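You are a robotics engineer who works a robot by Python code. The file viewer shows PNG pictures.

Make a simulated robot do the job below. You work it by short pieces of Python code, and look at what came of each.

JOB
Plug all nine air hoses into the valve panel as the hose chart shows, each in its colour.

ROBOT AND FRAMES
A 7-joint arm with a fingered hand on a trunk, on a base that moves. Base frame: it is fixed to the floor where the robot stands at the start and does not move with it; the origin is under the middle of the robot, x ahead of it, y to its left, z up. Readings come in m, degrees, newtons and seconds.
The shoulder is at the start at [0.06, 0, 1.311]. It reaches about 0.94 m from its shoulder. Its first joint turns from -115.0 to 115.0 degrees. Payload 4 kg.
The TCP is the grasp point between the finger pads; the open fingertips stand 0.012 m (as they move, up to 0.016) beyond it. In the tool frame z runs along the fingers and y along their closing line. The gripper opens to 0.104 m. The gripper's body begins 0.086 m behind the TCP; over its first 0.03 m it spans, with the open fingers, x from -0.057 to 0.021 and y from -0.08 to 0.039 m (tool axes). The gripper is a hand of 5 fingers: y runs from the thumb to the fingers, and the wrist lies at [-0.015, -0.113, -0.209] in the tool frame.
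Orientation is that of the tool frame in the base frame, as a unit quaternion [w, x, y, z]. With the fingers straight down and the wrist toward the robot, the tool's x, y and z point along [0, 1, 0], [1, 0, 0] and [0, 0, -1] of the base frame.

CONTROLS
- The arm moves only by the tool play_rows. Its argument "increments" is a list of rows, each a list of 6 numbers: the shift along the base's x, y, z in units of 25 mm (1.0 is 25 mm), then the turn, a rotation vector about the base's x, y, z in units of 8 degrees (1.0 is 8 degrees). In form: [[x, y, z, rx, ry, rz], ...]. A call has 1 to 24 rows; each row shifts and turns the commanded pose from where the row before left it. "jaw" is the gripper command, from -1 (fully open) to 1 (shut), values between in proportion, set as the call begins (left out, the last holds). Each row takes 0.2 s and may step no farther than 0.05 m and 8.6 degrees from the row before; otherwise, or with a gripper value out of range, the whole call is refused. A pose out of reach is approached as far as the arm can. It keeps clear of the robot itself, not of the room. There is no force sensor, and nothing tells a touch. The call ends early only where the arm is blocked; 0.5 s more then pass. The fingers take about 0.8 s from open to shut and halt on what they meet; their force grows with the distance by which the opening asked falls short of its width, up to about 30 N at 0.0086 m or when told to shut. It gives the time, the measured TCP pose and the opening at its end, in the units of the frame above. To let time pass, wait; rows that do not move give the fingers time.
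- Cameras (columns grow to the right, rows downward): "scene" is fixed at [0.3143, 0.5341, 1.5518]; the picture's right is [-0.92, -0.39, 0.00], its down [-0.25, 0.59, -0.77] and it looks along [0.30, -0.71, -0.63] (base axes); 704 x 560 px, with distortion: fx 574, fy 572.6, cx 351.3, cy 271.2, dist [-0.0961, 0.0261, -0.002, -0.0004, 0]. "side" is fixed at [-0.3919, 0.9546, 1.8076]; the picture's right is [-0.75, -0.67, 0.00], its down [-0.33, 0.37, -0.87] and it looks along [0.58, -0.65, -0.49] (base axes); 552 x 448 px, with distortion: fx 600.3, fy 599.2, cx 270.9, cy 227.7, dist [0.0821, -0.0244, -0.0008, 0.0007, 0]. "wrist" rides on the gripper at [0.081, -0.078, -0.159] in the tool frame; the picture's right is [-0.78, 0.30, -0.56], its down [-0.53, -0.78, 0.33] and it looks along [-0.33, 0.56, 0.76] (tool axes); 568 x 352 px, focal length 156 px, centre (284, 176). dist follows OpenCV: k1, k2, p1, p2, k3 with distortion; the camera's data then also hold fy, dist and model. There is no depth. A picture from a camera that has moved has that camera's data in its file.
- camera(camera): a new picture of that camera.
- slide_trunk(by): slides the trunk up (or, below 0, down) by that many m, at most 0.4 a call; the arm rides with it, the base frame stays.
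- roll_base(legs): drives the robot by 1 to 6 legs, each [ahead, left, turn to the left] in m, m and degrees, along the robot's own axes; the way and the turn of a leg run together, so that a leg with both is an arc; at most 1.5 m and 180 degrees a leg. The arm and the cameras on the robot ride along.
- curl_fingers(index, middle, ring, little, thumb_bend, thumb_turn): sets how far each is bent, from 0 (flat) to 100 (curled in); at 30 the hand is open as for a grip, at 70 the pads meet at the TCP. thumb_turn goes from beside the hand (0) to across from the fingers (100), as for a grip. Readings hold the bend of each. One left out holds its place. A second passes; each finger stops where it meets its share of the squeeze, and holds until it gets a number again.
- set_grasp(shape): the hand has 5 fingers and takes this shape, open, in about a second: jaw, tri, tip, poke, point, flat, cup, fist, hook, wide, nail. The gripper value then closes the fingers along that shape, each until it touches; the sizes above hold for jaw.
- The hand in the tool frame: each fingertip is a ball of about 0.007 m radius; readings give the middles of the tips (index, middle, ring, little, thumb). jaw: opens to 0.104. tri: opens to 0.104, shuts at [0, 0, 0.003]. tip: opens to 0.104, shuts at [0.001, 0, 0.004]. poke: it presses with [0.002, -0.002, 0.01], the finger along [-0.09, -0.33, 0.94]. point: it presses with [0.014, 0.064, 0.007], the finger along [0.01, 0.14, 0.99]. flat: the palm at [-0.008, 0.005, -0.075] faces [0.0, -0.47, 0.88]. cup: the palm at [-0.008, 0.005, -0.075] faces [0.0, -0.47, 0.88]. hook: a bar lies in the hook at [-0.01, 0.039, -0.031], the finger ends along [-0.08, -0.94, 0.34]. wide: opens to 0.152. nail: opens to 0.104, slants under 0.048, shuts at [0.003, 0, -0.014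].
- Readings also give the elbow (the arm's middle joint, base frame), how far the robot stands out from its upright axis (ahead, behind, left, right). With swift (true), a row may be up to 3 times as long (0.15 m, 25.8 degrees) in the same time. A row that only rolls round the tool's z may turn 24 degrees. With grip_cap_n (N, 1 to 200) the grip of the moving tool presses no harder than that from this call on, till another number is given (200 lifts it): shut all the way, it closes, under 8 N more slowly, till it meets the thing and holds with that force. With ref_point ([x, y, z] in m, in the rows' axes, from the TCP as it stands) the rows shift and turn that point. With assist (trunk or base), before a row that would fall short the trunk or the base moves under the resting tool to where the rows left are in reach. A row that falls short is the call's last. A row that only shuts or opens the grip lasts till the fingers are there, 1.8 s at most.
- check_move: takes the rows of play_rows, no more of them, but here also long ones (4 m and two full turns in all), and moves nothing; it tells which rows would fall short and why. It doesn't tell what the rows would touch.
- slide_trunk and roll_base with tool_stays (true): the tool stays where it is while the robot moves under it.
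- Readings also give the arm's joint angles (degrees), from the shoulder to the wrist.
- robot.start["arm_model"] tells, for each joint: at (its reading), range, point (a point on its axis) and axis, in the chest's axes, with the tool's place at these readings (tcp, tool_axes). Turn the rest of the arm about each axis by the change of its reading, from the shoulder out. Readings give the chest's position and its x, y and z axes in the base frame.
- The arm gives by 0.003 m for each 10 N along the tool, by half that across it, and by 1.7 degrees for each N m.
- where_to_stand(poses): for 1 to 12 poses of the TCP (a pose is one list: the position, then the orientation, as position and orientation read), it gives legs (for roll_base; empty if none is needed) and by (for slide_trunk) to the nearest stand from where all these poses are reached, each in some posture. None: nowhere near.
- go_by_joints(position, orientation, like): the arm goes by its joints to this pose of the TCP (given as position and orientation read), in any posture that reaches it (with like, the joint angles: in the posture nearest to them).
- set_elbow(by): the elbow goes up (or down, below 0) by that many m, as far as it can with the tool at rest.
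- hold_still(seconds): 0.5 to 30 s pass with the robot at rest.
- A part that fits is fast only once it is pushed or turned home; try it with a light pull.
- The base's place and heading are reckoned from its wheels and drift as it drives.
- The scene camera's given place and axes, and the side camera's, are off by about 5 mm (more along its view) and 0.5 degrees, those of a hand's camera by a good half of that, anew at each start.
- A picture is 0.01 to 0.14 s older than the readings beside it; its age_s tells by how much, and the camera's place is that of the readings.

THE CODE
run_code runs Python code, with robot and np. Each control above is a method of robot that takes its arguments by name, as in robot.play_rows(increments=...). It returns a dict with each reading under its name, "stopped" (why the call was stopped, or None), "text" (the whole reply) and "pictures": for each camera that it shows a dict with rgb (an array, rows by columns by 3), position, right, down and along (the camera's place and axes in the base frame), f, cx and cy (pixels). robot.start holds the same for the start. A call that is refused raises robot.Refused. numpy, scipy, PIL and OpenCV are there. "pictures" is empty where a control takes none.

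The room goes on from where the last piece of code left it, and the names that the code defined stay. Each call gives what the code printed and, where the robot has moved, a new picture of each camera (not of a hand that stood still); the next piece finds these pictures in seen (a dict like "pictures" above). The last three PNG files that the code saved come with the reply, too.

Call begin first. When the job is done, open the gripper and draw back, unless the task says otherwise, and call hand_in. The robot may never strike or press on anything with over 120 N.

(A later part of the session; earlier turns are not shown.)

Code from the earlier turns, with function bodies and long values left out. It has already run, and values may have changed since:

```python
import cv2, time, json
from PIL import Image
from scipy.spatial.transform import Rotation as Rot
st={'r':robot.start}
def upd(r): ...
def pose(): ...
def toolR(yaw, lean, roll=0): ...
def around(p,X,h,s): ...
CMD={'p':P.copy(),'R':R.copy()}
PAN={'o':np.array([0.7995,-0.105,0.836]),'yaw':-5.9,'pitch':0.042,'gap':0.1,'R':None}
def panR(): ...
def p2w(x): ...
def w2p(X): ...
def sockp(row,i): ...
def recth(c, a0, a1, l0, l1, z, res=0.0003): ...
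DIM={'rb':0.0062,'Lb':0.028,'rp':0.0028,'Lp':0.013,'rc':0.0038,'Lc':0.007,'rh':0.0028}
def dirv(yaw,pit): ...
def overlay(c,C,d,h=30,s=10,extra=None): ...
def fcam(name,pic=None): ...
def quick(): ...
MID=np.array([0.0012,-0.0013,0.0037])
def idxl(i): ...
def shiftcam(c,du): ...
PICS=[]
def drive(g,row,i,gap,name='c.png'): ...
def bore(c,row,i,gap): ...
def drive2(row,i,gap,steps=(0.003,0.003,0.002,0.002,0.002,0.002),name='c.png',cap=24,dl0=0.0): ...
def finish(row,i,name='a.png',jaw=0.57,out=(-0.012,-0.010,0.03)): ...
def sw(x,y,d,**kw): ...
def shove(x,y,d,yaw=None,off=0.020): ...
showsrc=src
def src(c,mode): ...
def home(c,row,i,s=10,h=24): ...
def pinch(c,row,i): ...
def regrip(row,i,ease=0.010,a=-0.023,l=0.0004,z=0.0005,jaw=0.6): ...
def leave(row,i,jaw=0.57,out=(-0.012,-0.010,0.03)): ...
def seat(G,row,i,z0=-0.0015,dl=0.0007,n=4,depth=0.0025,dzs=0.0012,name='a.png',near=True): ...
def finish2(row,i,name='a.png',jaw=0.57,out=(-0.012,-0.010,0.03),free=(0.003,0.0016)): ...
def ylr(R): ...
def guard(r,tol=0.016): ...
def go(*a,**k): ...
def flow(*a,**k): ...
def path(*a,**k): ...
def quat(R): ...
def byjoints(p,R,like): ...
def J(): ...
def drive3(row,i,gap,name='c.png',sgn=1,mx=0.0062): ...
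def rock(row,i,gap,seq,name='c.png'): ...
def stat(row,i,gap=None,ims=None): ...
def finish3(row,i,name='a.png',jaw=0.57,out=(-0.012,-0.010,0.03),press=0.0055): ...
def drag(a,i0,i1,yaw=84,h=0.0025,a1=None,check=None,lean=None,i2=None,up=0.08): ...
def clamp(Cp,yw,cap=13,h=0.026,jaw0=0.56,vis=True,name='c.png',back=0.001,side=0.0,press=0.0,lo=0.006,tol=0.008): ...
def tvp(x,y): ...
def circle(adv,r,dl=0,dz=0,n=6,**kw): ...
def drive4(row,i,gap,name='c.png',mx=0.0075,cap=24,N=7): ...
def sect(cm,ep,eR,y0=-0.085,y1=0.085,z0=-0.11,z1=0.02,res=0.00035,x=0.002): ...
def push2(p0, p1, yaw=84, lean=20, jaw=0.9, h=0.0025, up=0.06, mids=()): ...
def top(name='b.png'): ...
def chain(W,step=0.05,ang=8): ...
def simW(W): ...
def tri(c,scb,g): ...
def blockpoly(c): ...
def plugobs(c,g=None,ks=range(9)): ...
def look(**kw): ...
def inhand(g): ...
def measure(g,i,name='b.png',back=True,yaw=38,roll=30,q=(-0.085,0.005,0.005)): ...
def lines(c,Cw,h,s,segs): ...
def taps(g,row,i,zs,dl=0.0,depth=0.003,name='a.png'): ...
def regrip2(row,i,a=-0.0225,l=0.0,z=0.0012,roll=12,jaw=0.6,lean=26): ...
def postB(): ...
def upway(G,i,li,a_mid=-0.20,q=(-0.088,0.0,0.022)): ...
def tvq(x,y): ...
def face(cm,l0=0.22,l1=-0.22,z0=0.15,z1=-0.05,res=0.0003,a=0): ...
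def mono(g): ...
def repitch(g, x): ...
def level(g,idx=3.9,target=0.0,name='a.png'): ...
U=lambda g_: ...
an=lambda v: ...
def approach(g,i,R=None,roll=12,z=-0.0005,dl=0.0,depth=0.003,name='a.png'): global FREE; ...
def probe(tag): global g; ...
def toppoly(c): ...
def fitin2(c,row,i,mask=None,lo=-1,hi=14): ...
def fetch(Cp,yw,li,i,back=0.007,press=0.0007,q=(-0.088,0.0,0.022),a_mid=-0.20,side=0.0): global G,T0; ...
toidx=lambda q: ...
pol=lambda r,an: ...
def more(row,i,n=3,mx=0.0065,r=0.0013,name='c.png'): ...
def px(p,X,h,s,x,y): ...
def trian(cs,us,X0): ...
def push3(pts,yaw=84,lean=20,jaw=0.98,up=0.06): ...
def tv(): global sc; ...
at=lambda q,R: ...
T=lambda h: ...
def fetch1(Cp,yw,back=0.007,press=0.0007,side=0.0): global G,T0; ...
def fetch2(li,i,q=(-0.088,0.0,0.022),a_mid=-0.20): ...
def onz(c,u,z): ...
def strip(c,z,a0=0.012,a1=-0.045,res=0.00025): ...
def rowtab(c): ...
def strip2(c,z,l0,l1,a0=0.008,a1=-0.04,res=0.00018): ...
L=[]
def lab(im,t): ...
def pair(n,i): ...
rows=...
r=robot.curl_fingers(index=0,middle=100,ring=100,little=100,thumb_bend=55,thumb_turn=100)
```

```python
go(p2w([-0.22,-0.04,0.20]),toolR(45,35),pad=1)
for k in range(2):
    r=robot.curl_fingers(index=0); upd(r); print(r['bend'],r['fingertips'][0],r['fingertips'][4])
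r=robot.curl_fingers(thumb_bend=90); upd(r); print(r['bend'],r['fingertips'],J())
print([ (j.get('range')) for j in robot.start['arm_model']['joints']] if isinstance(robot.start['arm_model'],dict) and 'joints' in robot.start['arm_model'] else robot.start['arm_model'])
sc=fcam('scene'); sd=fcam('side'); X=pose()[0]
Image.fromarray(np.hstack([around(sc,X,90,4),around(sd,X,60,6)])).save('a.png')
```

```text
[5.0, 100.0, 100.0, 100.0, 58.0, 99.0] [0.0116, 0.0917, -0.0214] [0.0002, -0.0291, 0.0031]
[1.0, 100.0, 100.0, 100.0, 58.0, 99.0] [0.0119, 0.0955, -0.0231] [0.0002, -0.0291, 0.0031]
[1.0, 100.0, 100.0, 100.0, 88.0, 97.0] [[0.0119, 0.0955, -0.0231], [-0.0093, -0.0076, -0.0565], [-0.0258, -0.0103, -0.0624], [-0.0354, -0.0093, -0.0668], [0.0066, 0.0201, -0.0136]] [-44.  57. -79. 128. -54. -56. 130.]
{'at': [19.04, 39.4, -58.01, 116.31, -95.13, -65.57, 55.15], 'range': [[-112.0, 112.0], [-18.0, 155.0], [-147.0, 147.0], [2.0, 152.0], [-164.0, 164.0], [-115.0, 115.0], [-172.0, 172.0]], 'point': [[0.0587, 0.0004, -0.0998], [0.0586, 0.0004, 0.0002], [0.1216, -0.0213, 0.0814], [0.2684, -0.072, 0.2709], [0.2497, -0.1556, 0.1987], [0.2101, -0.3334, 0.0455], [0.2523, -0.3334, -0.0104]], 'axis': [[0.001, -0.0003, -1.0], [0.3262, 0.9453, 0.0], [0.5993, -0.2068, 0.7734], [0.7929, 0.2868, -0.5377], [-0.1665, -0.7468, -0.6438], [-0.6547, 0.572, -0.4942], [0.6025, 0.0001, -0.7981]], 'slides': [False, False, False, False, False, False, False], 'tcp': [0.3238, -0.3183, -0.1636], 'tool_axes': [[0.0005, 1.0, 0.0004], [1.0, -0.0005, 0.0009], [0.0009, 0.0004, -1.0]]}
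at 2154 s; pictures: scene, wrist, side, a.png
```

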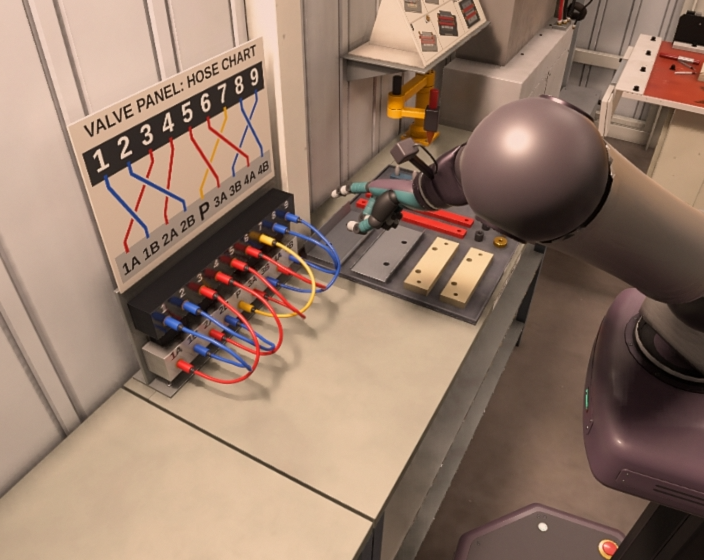

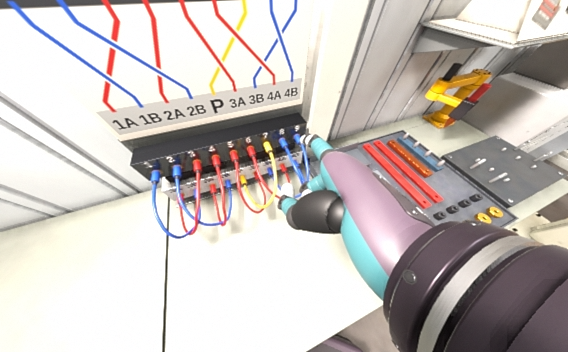

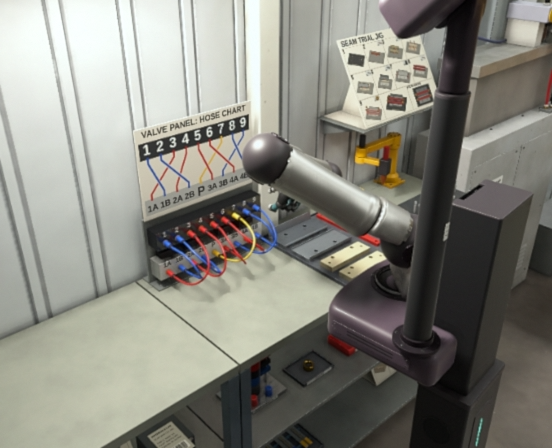

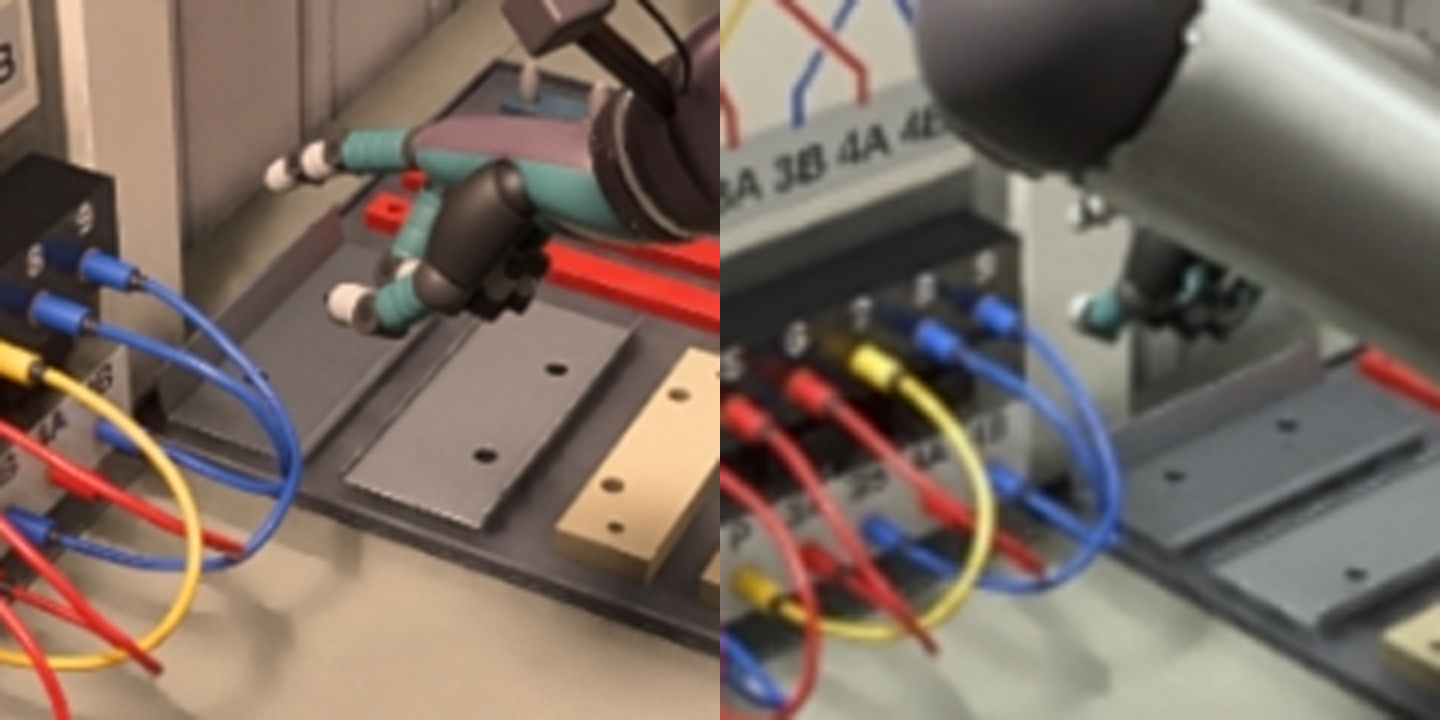

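```python
ims=[]
for tt,tb in ((50,100),(0,100)):
    for k in range(2): r=robot.curl_fingers(thumb_turn=tt,thumb_bend=tb); upd(r)
    print(r['bend'],r['fingertips'][0],r['fingertips'][4]); sc=fcam('scene'); c=quick(); X=pose()[0]
    ims.append(np.hstack([around(sc,X,70,4),around(c,X,70,4)]))
Image.fromarray(np.vstack(ims)).save('a.png')
```

```text
[1.0, 100.0, 100.0, 100.0, 100.0, 84.0] [0.0119, 0.0955, -0.0231] [0.0189, 0.0345, -0.0328]
[1.0, 100.0, 100.0, 100.0, 100.0, 84.0] [0.0119, 0.0955, -0.0231] [0.02, 0.0359, -0.0359]
at 2159 s; pictures: scene, wrist, side, a.png
```

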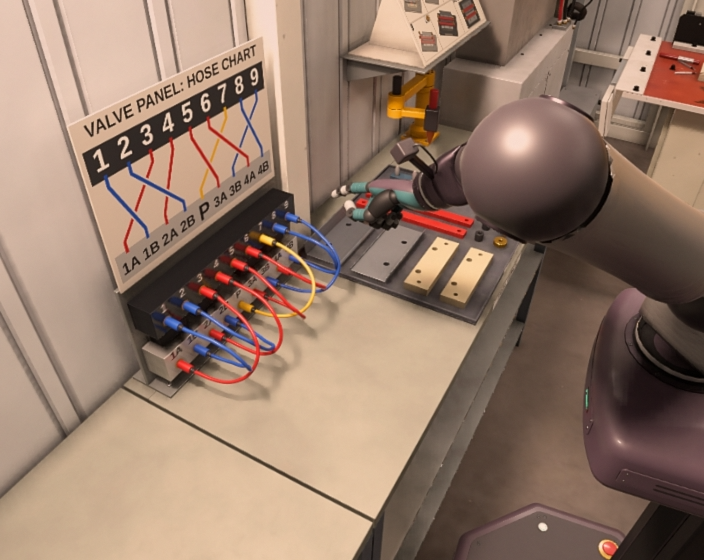

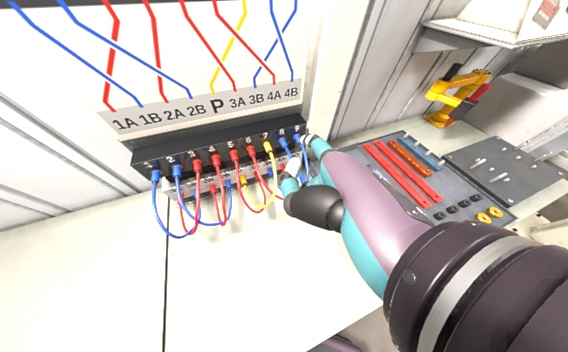

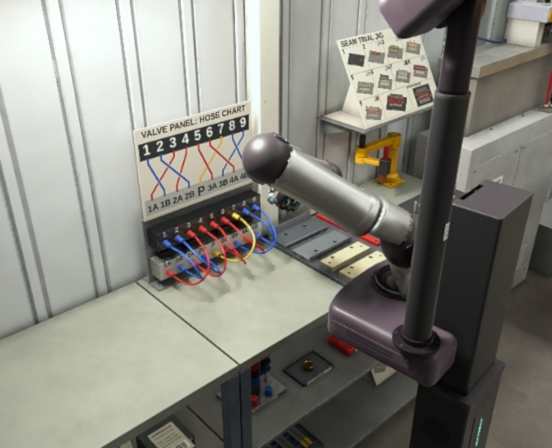

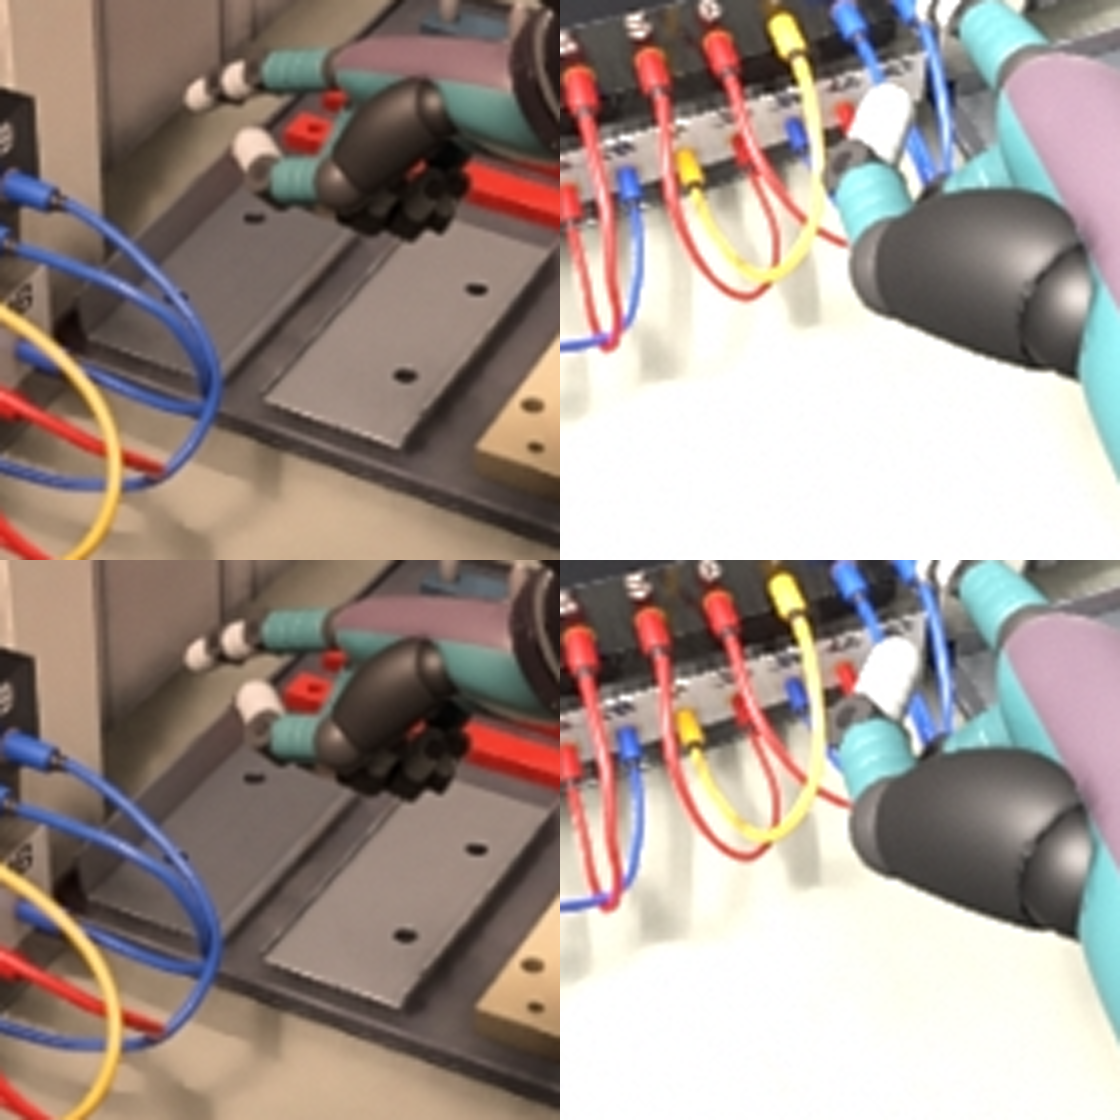

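```python
TIP=np.array(st['r']['fingertips'][0]); scb=shiftcam(sc,(0.1,-0.25)); KP={}
for nm,us,uw in (('mcp',(330,68),(455,68)),('tIP',(262,172),(292,160)),('tMCP',(335,185),(318,262)),('tBase',(432,100),(510,300))):
    P,e=trian([c,scb],[px(c,X,70,4,*uw),px(scb,X,70,4,*us)],X); KP[nm]=c['eR'].T@(P-c['ep']); print(nm,np.round(KP[nm],3),e)
fd=TIP-KP['mcp']; print(np.linalg.norm(fd),fd/np.linalg.norm(fd))
fd=fd/np.linalg.norm(fd); xs=np.array([1,0,0.])-fd*fd[0]; xs/=np.linalg.norm(xs); pn=np.cross(xs,fd); FT=np.stack([fd,xs,pn],1)
for nm,P in list(KP.items())+[('wrist',np.array([-0.015,-0.113,-0.209])),('cam',np.array([0.081,-0.078,-0.159]))]+[(str(k),np.array(t)) for k,t in enumerate(st['r']['fingertips'])]: print(nm,np.round((P-TIP)@FT*1000))
def pistol(pitch,yaw=0,tilt=0):
    p=np.radians(pitch); Wd=np.stack([[np.cos(p),0,-np.sin(p)],[np.sin(p),0,np.cos(p)],[0,1,0]],1)
    return panR()@Rot.from_euler('z',yaw,degrees=True).as_matrix()@Rot.from_euler('x',tilt,degrees=True).as_matrix()@Wd@FT.T
for i in (4,7):
  for pit in (50,60):
    R=pistol(pit); p=p2w(sockp(0,i)+[-0.033,0,0.011])-R@TIP
    print(i,pit,robot.where_to_stand(poses=[list(p)+list(np.roll(Rot.from_matrix(R).as_quat(),1))])['text'][:200].replace('\n',' | '))
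```

```text
mcp [ 0.015  0.032 -0.076] [ 0.1  0.2 -0.2 -0.2]
tIP [ 0.026  0.016 -0.033] [ 0.  0. -0. -0.]
tMCP [ 0.019 -0.015 -0.05 ] [ 0.2  0.3 -0.5 -0.3]
tBase [ 0.015 -0.03  -0.098] [-0.1 -0.1  0.2  0. ]
0.08307007841882749 [-0.0398  0.7672  0.6402]
mcp [-83.  -0.  -0.]
tIP [-68.  11.  44.]
tMCP [-102.    3.   50.]
tBase [-144.   -3.   22.]
wrist [-278.  -38.   -9.]
cam [-223.   60.    7.]
0 [0. 0. 0.]
1 [-100.  -25.   40.]
2 [-105.  -42.   38.]
3 [-106.  -52.   34.]
4 [-54.   6.  28.]
4 50 legs: [] | by: 0.0
4 60 legs: [] | by: 0.0
7 50 legs: [] | by: 0.0
7 60 legs: [] | by: 0.0
at 2159 s; pictures: scene, wrist, side
```

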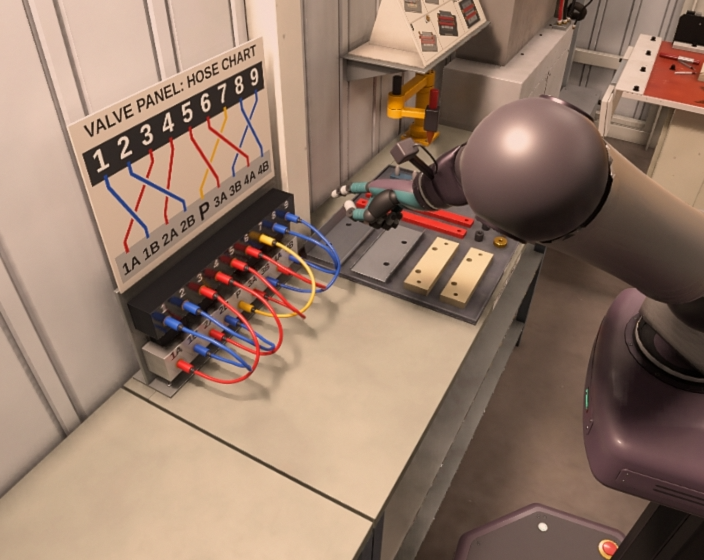

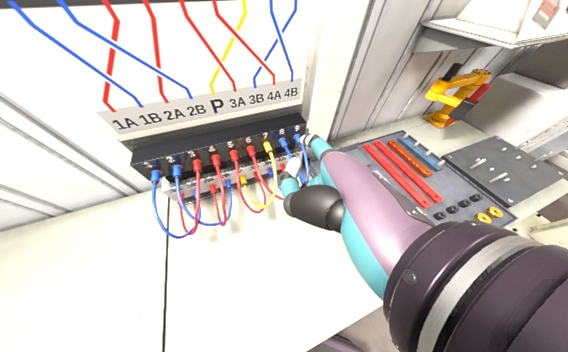

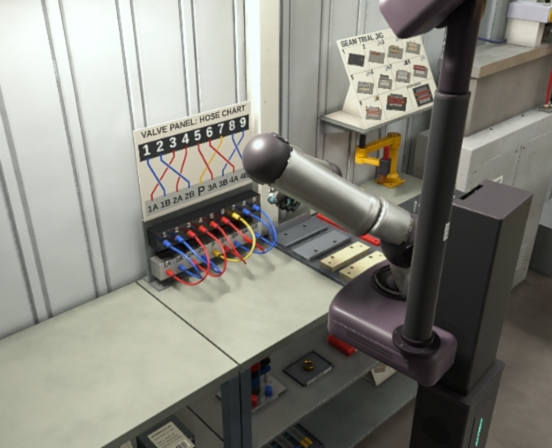

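```python
showsrc('byjoints')
for k in range(3): r=robot.curl_fingers(thumb_turn=100,thumb_bend=0); upd(r)
print(r['bend'],np.round((np.array(r['fingertips'][4])-TIP)@FT*1000)); TIP=np.array(r['fingertips'][0]); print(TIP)
go(p2w([-0.26,-0.08,0.25]),toolR(60,30)); print(J())
byjoints(p2w([-0.26,-0.08,0.25]),pistol(65),[60,55,50,100,-30,35,40]); print(J(),st['r']['elbow'],st['r']['bend'])
```

```text
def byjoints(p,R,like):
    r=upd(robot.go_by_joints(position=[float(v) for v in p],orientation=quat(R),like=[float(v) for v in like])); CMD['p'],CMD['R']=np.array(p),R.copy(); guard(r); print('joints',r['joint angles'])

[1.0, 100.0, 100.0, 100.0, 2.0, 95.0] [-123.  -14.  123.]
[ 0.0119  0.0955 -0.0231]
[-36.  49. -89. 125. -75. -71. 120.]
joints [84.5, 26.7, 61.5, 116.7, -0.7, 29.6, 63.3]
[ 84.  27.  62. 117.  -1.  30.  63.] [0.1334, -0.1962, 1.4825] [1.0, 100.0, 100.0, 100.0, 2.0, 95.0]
at 2169 s; pictures: scene, wrist, side
```

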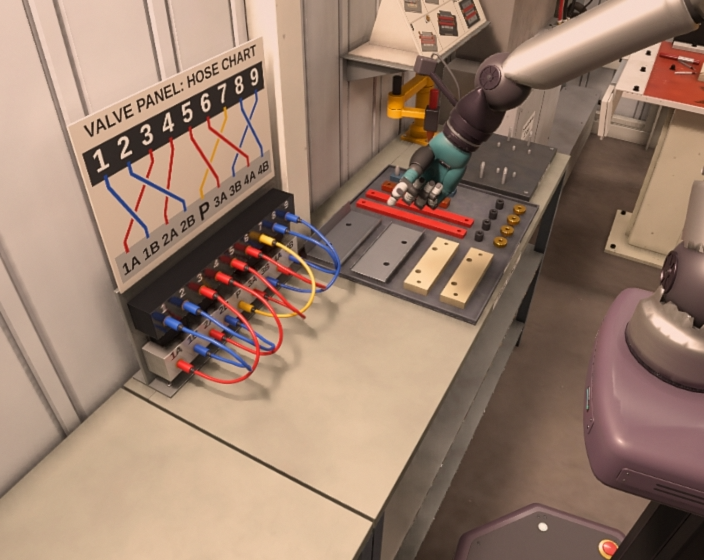

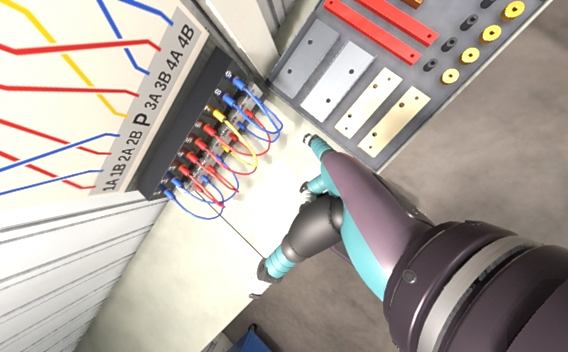

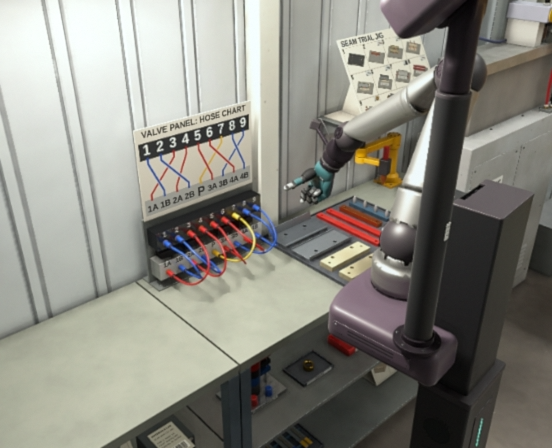

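```python
RP=pistol(65,tilt=-5); FD=panR().T@RP@fd
def ft(q,R=None): R=RP if R is None else R; return p2w(q)-R@TIP
def tipnow(c): return w2p(c['ep']+c['eR']@np.array(c['tips'][0]))
def view(c,i,name='a.png'):
    X=p2w(sockp(0,i)+[-0.03,0,0.004]); sc=fcam('scene')
    a=overlay(c,p2w(sockp(0,i)+[-0.013,0,0]),dirv(PAN['yaw'],0),h=30,s=9,extra=[c['ep']+c['eR']@np.array(c['tips'][0])])
    Image.fromarray(np.hstack([a,around(c,X,30,9),around(sc,X+[0,0,0.03],90,3)])).save(name)
S=sockp(0,7); E=S+np.array([-0.042,0.0,0.0125])
go(ft(E-FD*0.16+[0,0.008,0]),RP,step=0.025); go(ft(E-FD*0.105+[0,0.008,0]),RP,step=0.015,pad=1); c=quick(); print(np.round((tipnow(c)-S)*1000,1),J(),w2p(c['position'])); view(c,7)
```

```text
[-86.3  17.5 108. ] [ 40.  44.  30.  98. -15.  18.  84.] [-0.1238 -0.0839  0.3302]
at 2172 s; pictures: scene, wrist, side, a.png
```

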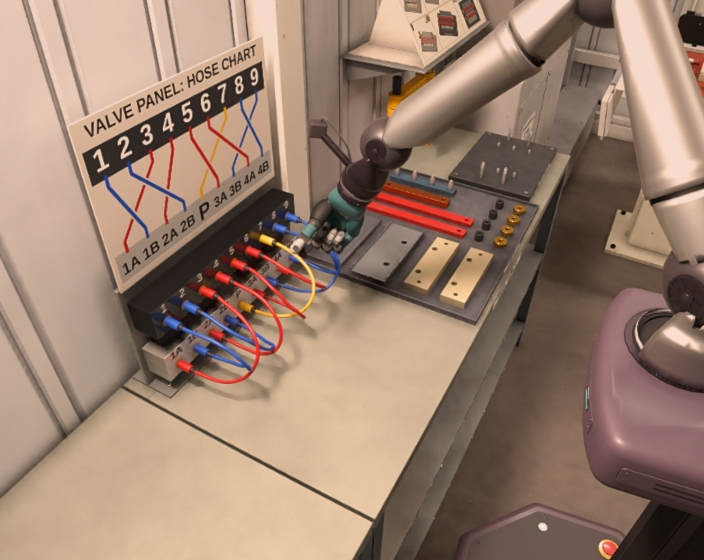

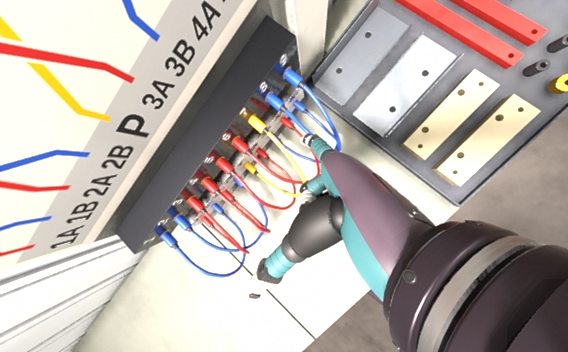

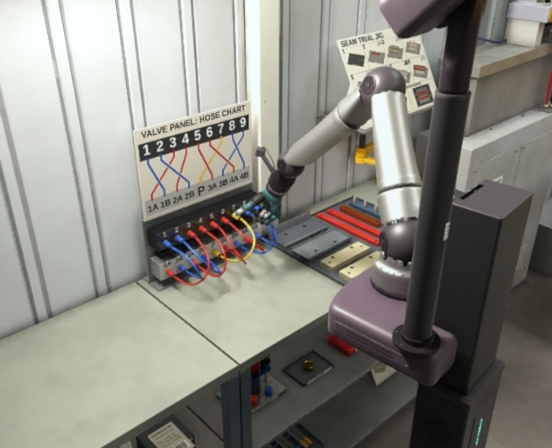

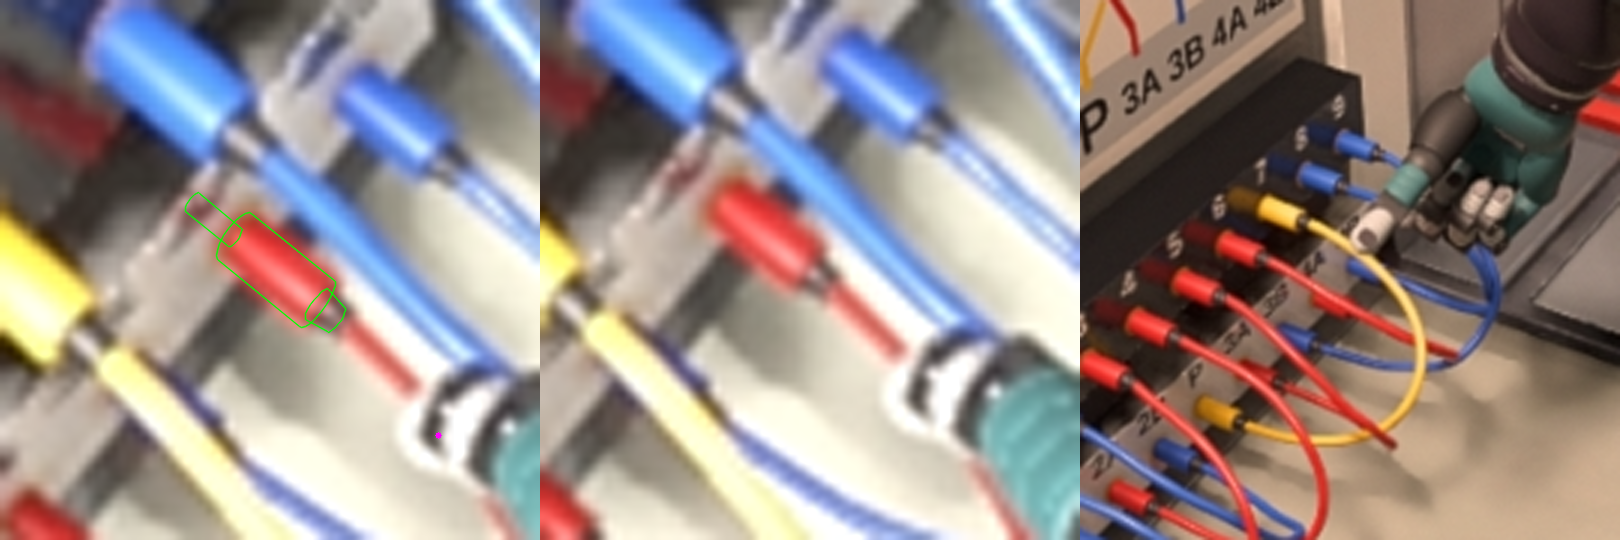

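```python
go(ft(E-FD*0.06+[0,0.006,0]),RP,step=0.008); go(ft(E-FD*0.022+[0,0.002,0]),RP,step=0.006,pad=1); c=quick(); print(np.round((tipnow(c)-S)*1000,1),np.round((CMD['p']-c['ep'])@panR()*1000,1),c['tips'][0]); view(c,7)
```

```text
[-52.5   2.4  35.5] [ 0.4 -0.  -2.9] [ 0.0111  0.096  -0.0243]
at 2176 s; pictures: scene, wrist, side, a.png
```

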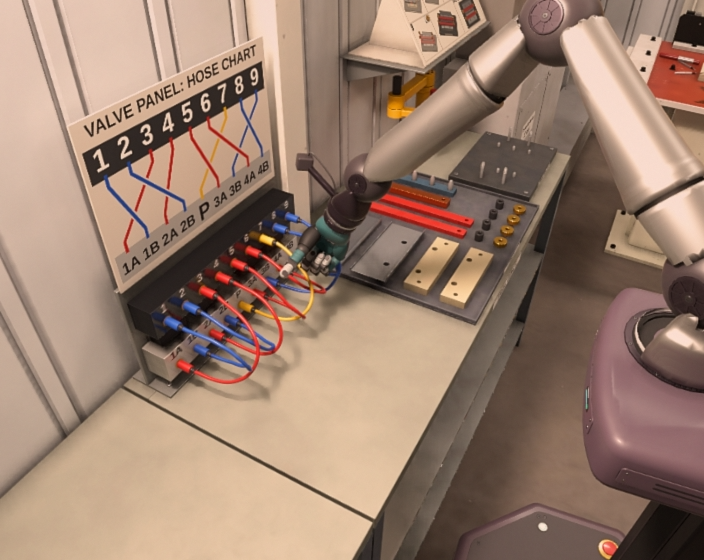

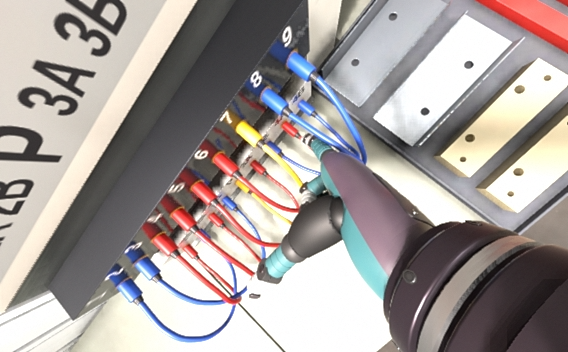

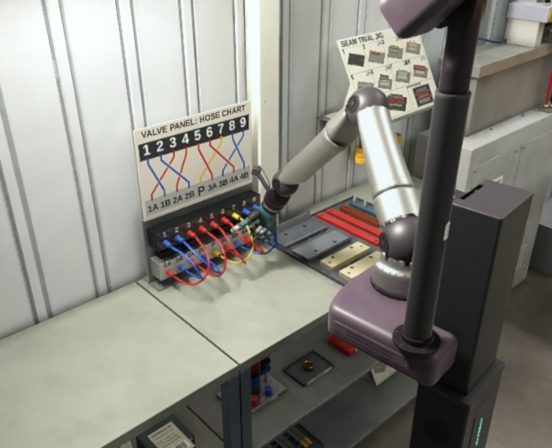

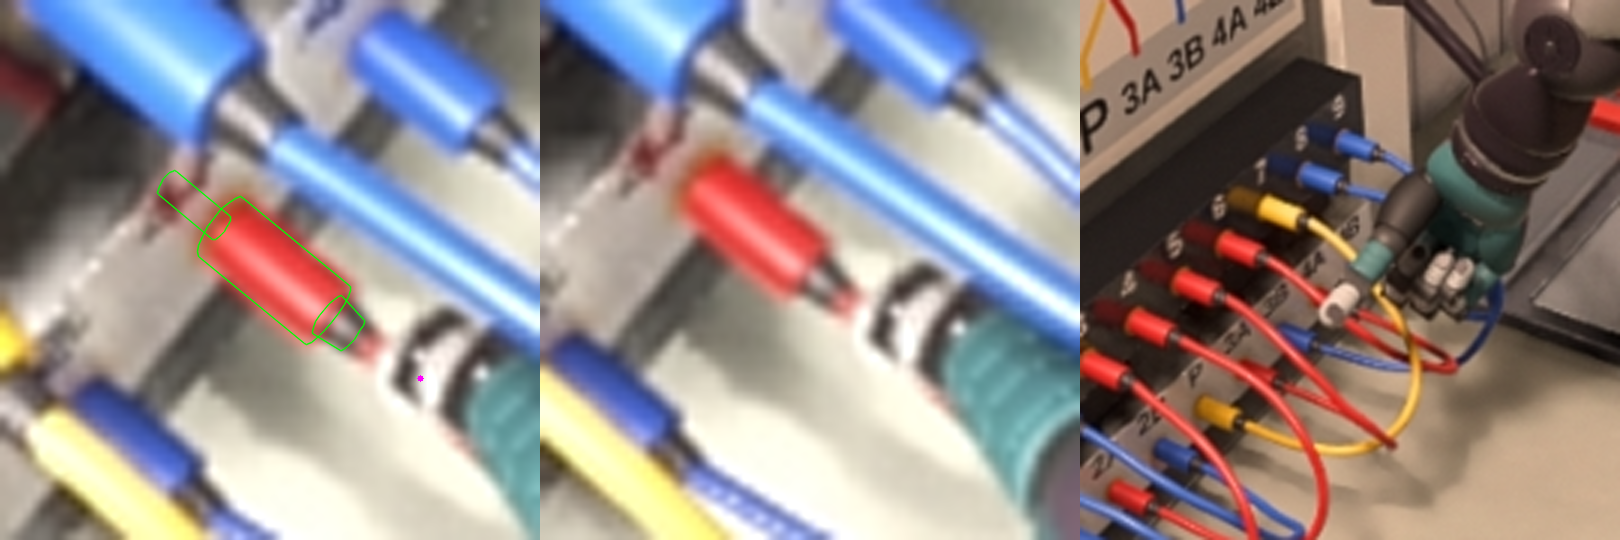

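```python
def rep(c,S,tag=''): print(tag,'tip',np.round((tipnow(c)-S)*1000,1),'lead',np.round((CMD['p']-c['ep'])@panR()*1000,1),np.round(np.array(c['tips'][0])*1000,1))
def toward(S,q,k=1.0,step=0.005):
    c=quick(); go(CMD['p']+panR()@((S+np.array(q)-tipnow(c))*k),step=step,pad=1); c=quick(); rep(c,S); return c
c=toward(S,[-0.043,0,0.019]); c=toward(S,[-0.039,0,0.0125],step=0.003); view(c,7); C0=c
```

```text
tip [-41.3   1.9  17.1] lead [-1.2 -2.  -0.7] [ 11.1  96.  -24.3]
 tip [-38.3  -1.   13.9] lead [-1.7 -0.9 -2. ] [ 11.1  96.  -24.3]
at 2178 s; pictures: scene, wrist, side, a.png
```

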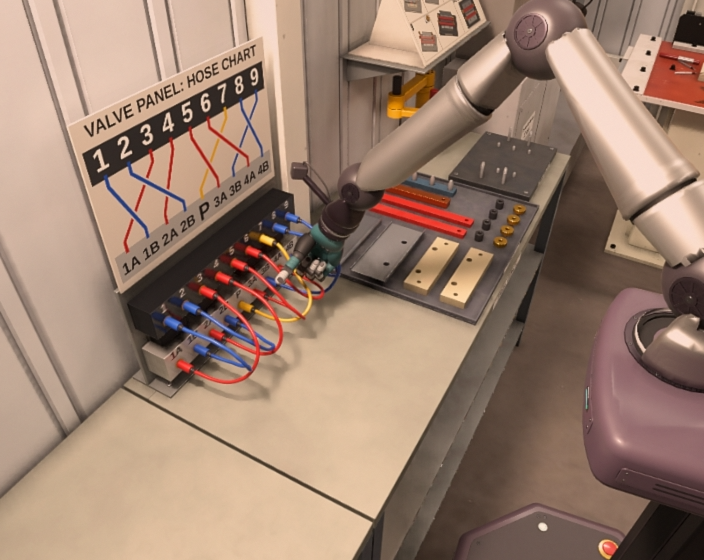

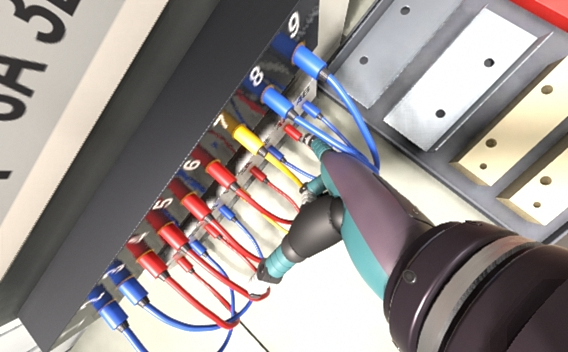

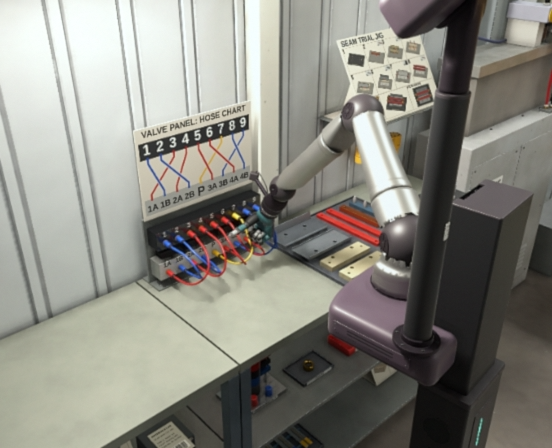

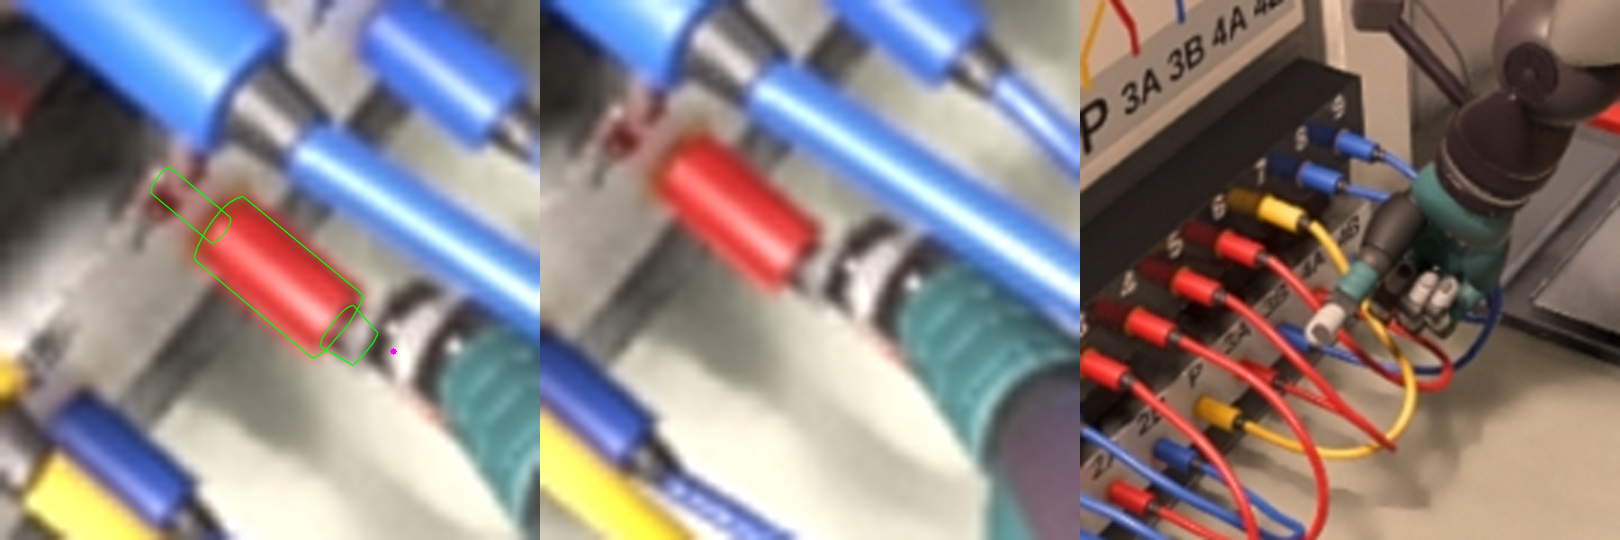

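```python
go(CMD['p']+panR()@[0.001,0.0008,-0.0015],step=0.002,pad=2); c=quick(); rep(c,S)
for k in range(3):
    if tipnow(c)[2]-S[2]<0.0103: break
    go(CMD['p']+panR()@[0,0,-0.0012],step=0.002,pad=2); c=quick(); rep(c,S)
view(c,7)
```

```text
tip [-37.3  -0.7  12.8] lead [-1.8 -0.5 -2.3] [ 11.1  96.  -24.3]
 tip [-38.4  -0.5  11.4] lead [-0.7 -0.7 -2.3] [ 11.1  96.  -24.3]
 tip [-37.4  -0.1  11.2] lead [-1.7 -1.1 -3.2] [ 11.1  96.  -24.3]
 tip [-37.8  -0.5  10.1] lead [-1.3 -0.6 -3.3] [ 11.1  96.  -24.3]
at 2181 s; pictures: scene, wrist, side, a.png
```

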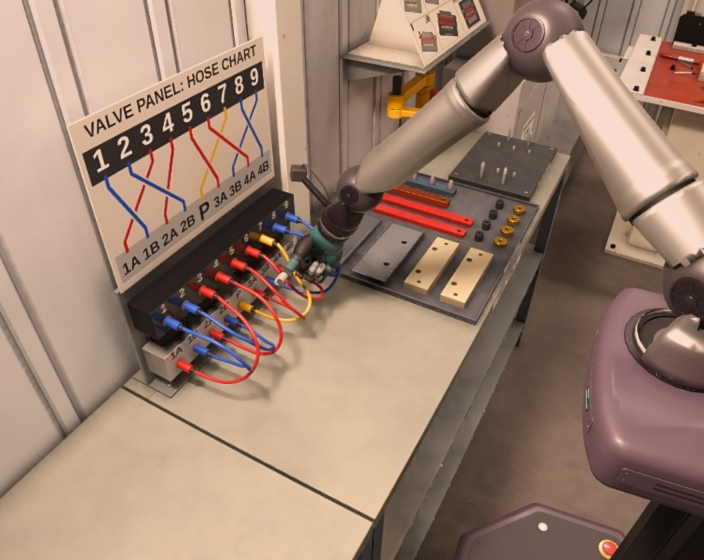

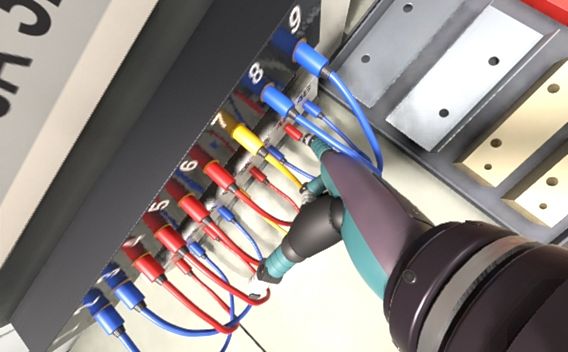

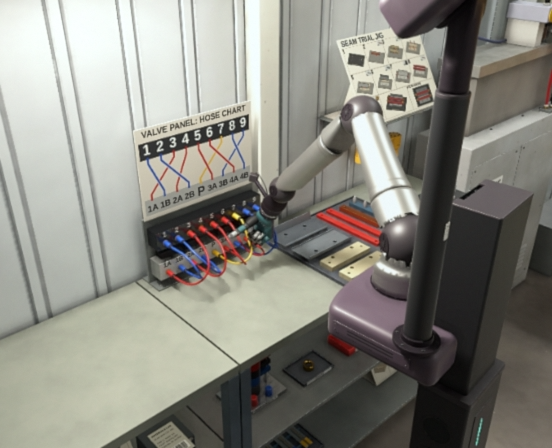

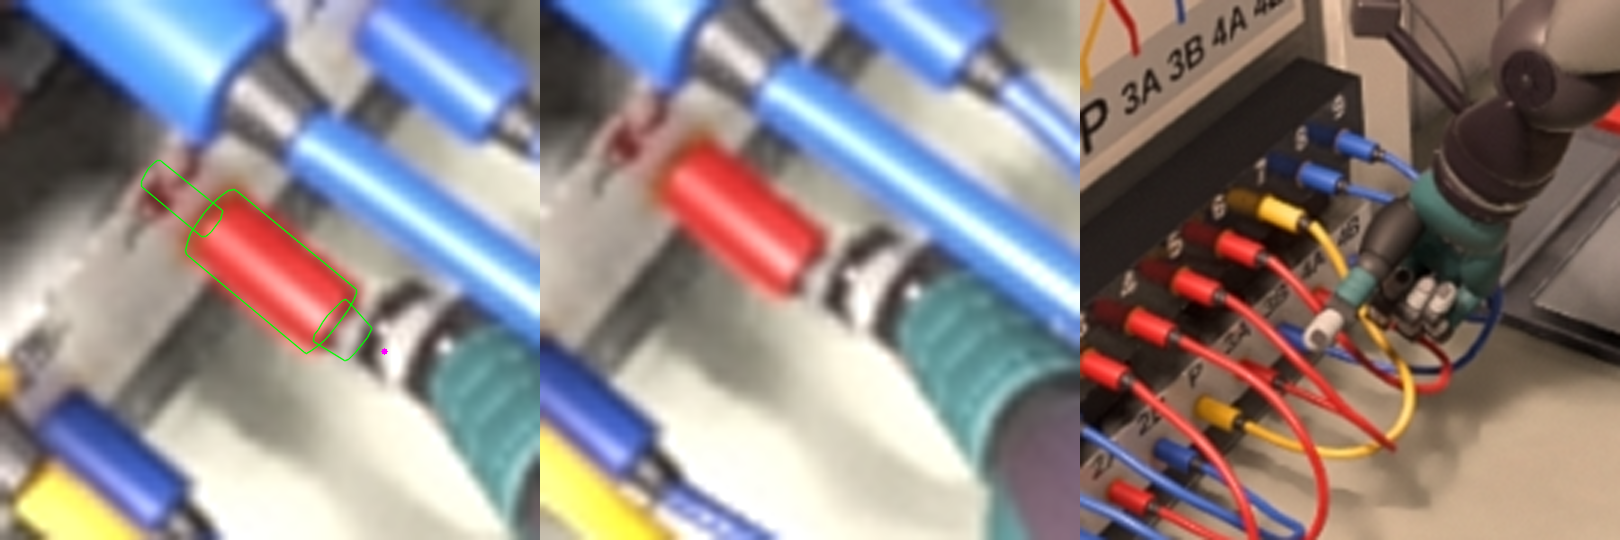

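```python
def sv(c,i,t=''): return lab(strip2(c,0.0,idxl(i)+0.056,idxl(i)-0.056,a0=0.008,a1=-0.048,res=0.0002),t)
ims=[sv(c,7,'0')]; F0=(CMD['p']-c['ep'])@panR()
for k in range(5):
    go(CMD['p']+panR()@[0.002,0,0],step=0.001,pad=2); c=quick(); rep(c,S); ims.append(sv(c,7,str(k+1)))
    if ((CMD['p']-c['ep'])@panR()-F0)[0]>0.003: break
while len(ims)%3: ims.append(ims[-1]*0)
Image.fromarray(np.vstack([np.hstack(ims[k:k+3]) for k in range(0,len(ims),3)])).save('a.png')
```

```text
tip [-35.6  -1.8   7.7] lead [-1.6  0.6 -1.1] [ 11.1  96.  -24.3]
 tip [-33.3  -4.6   7.4] lead [-0.3 -0.2 -1. ] [ 12.5  99.2 -26.2]
 tip [-33.1  -4.4   7.8] lead [-0.   0.2 -0.9] [ 11.5  98.  -26.6]
 tip [-31.1  -6.8   8.7] lead [ 0.2  0.  -1.8] [ 11.5  99.8 -28.4]
 tip [-28.1  -4.9   8.9] lead [-1.1  1.2 -1.1] [ 12.   97.1 -26.5]
at 2189 s; pictures: scene, wrist, side, a.png
```

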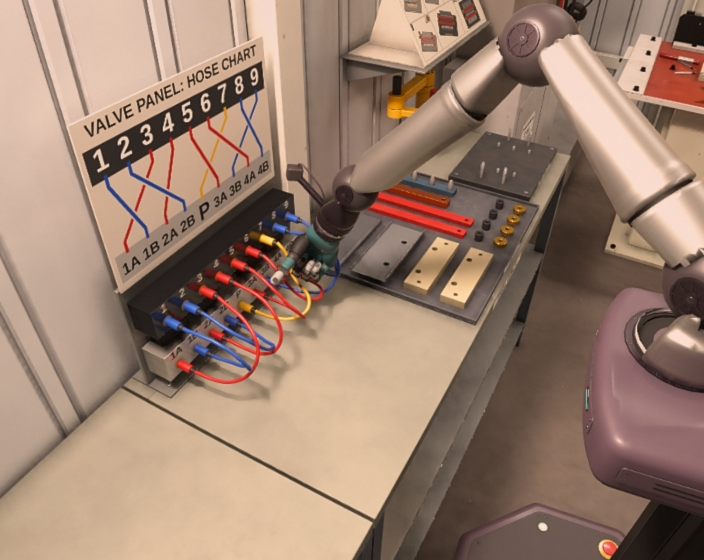

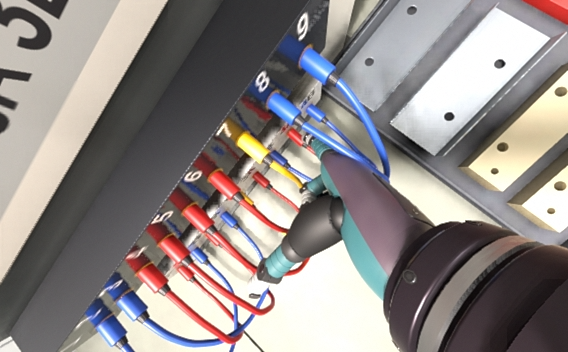

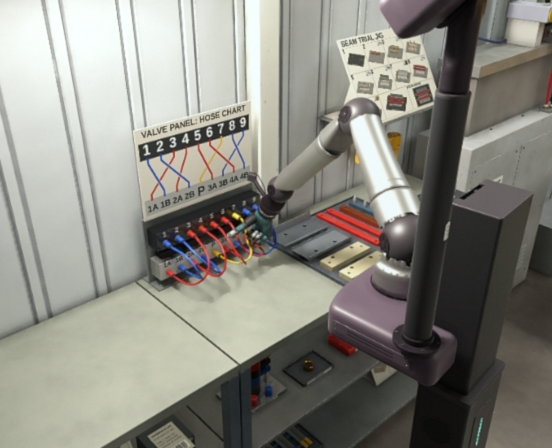

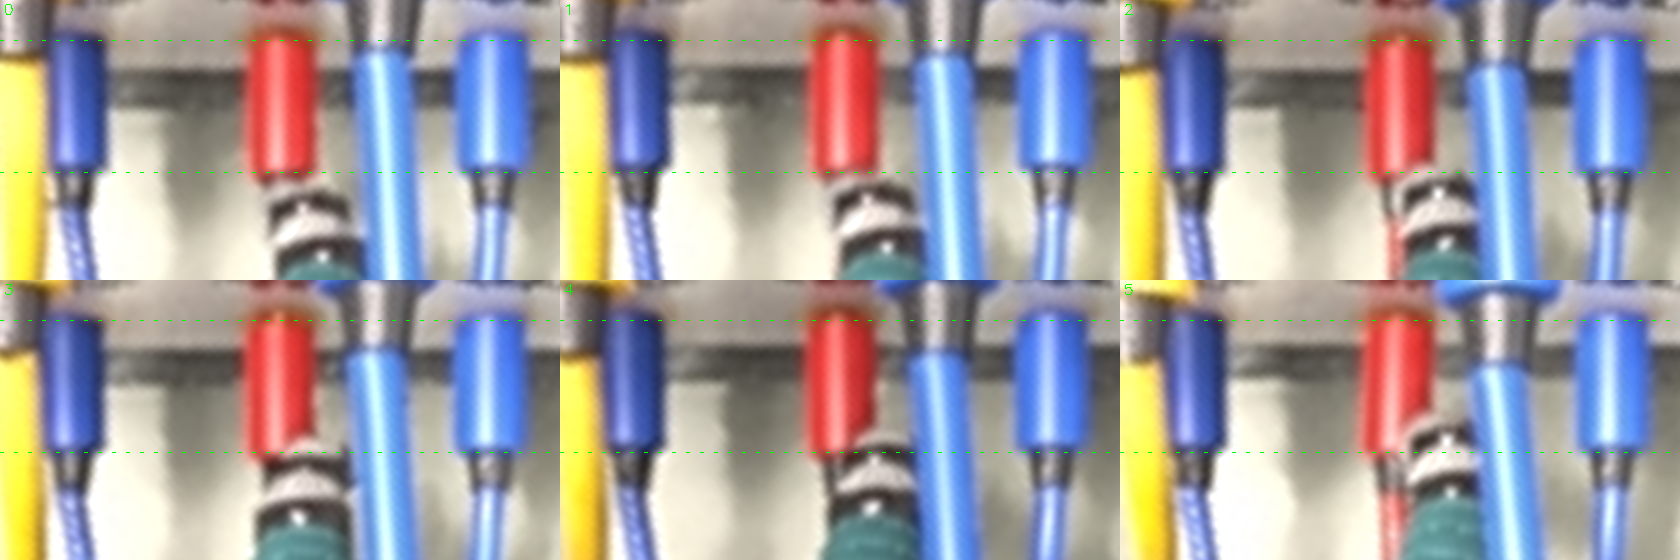

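```python
go(CMD['p']+panR()@[-0.011,-0.004,0.003],step=0.003,pad=2,grip_cap_n=200); c=quick(); rep(c,S); print(st['r']['bend'],st['r']['shape'])
c=toward(S,[-0.039,-0.013,0.008],step=0.003); c=toward(S,[-0.038,-0.012,0.001],step=0.003); ims=[sv(c,7,'0')]
for k in range(4):
    go(CMD['p']+panR()@[0,0.002,0],step=0.001,pad=2); c=quick(); rep(c,S); ims.append(sv(c,7,str(k+1)))
    if c['tips'][0][1]>0.0975: break
def grid(ims,n=3):
    ims=list(ims)
    while len(ims)%n: ims.append(ims[-1]*0)
    Image.fromarray(np.vstack([np.hstack(ims[k:k+n]) for k in range(0,len(ims),n)])).save('a.png')
grid(ims)
```

```text
tip [-37.3  -5.1   8.6] lead [-2.  -1.3  0.8] [ 11.7  97.3 -24.8]
[0.0, 100.0, 100.0, 100.0, 2.0, 95.0] fingers
 tip [-38.6 -14.2   9.9] lead [-1.4 -1.5 -0.1] [ 12.8  98.  -26.3]
 tip [-38.  -13.3   0.7] lead [-1.7 -0.3  0.2] [ 12.8  98.  -26.3]
 tip [-39.1 -11.8   0.3] lead [-0.6  0.3  0.4] [ 12.8  98.  -26.3]
at 2194 s; pictures: scene, wrist, side, a.png
```

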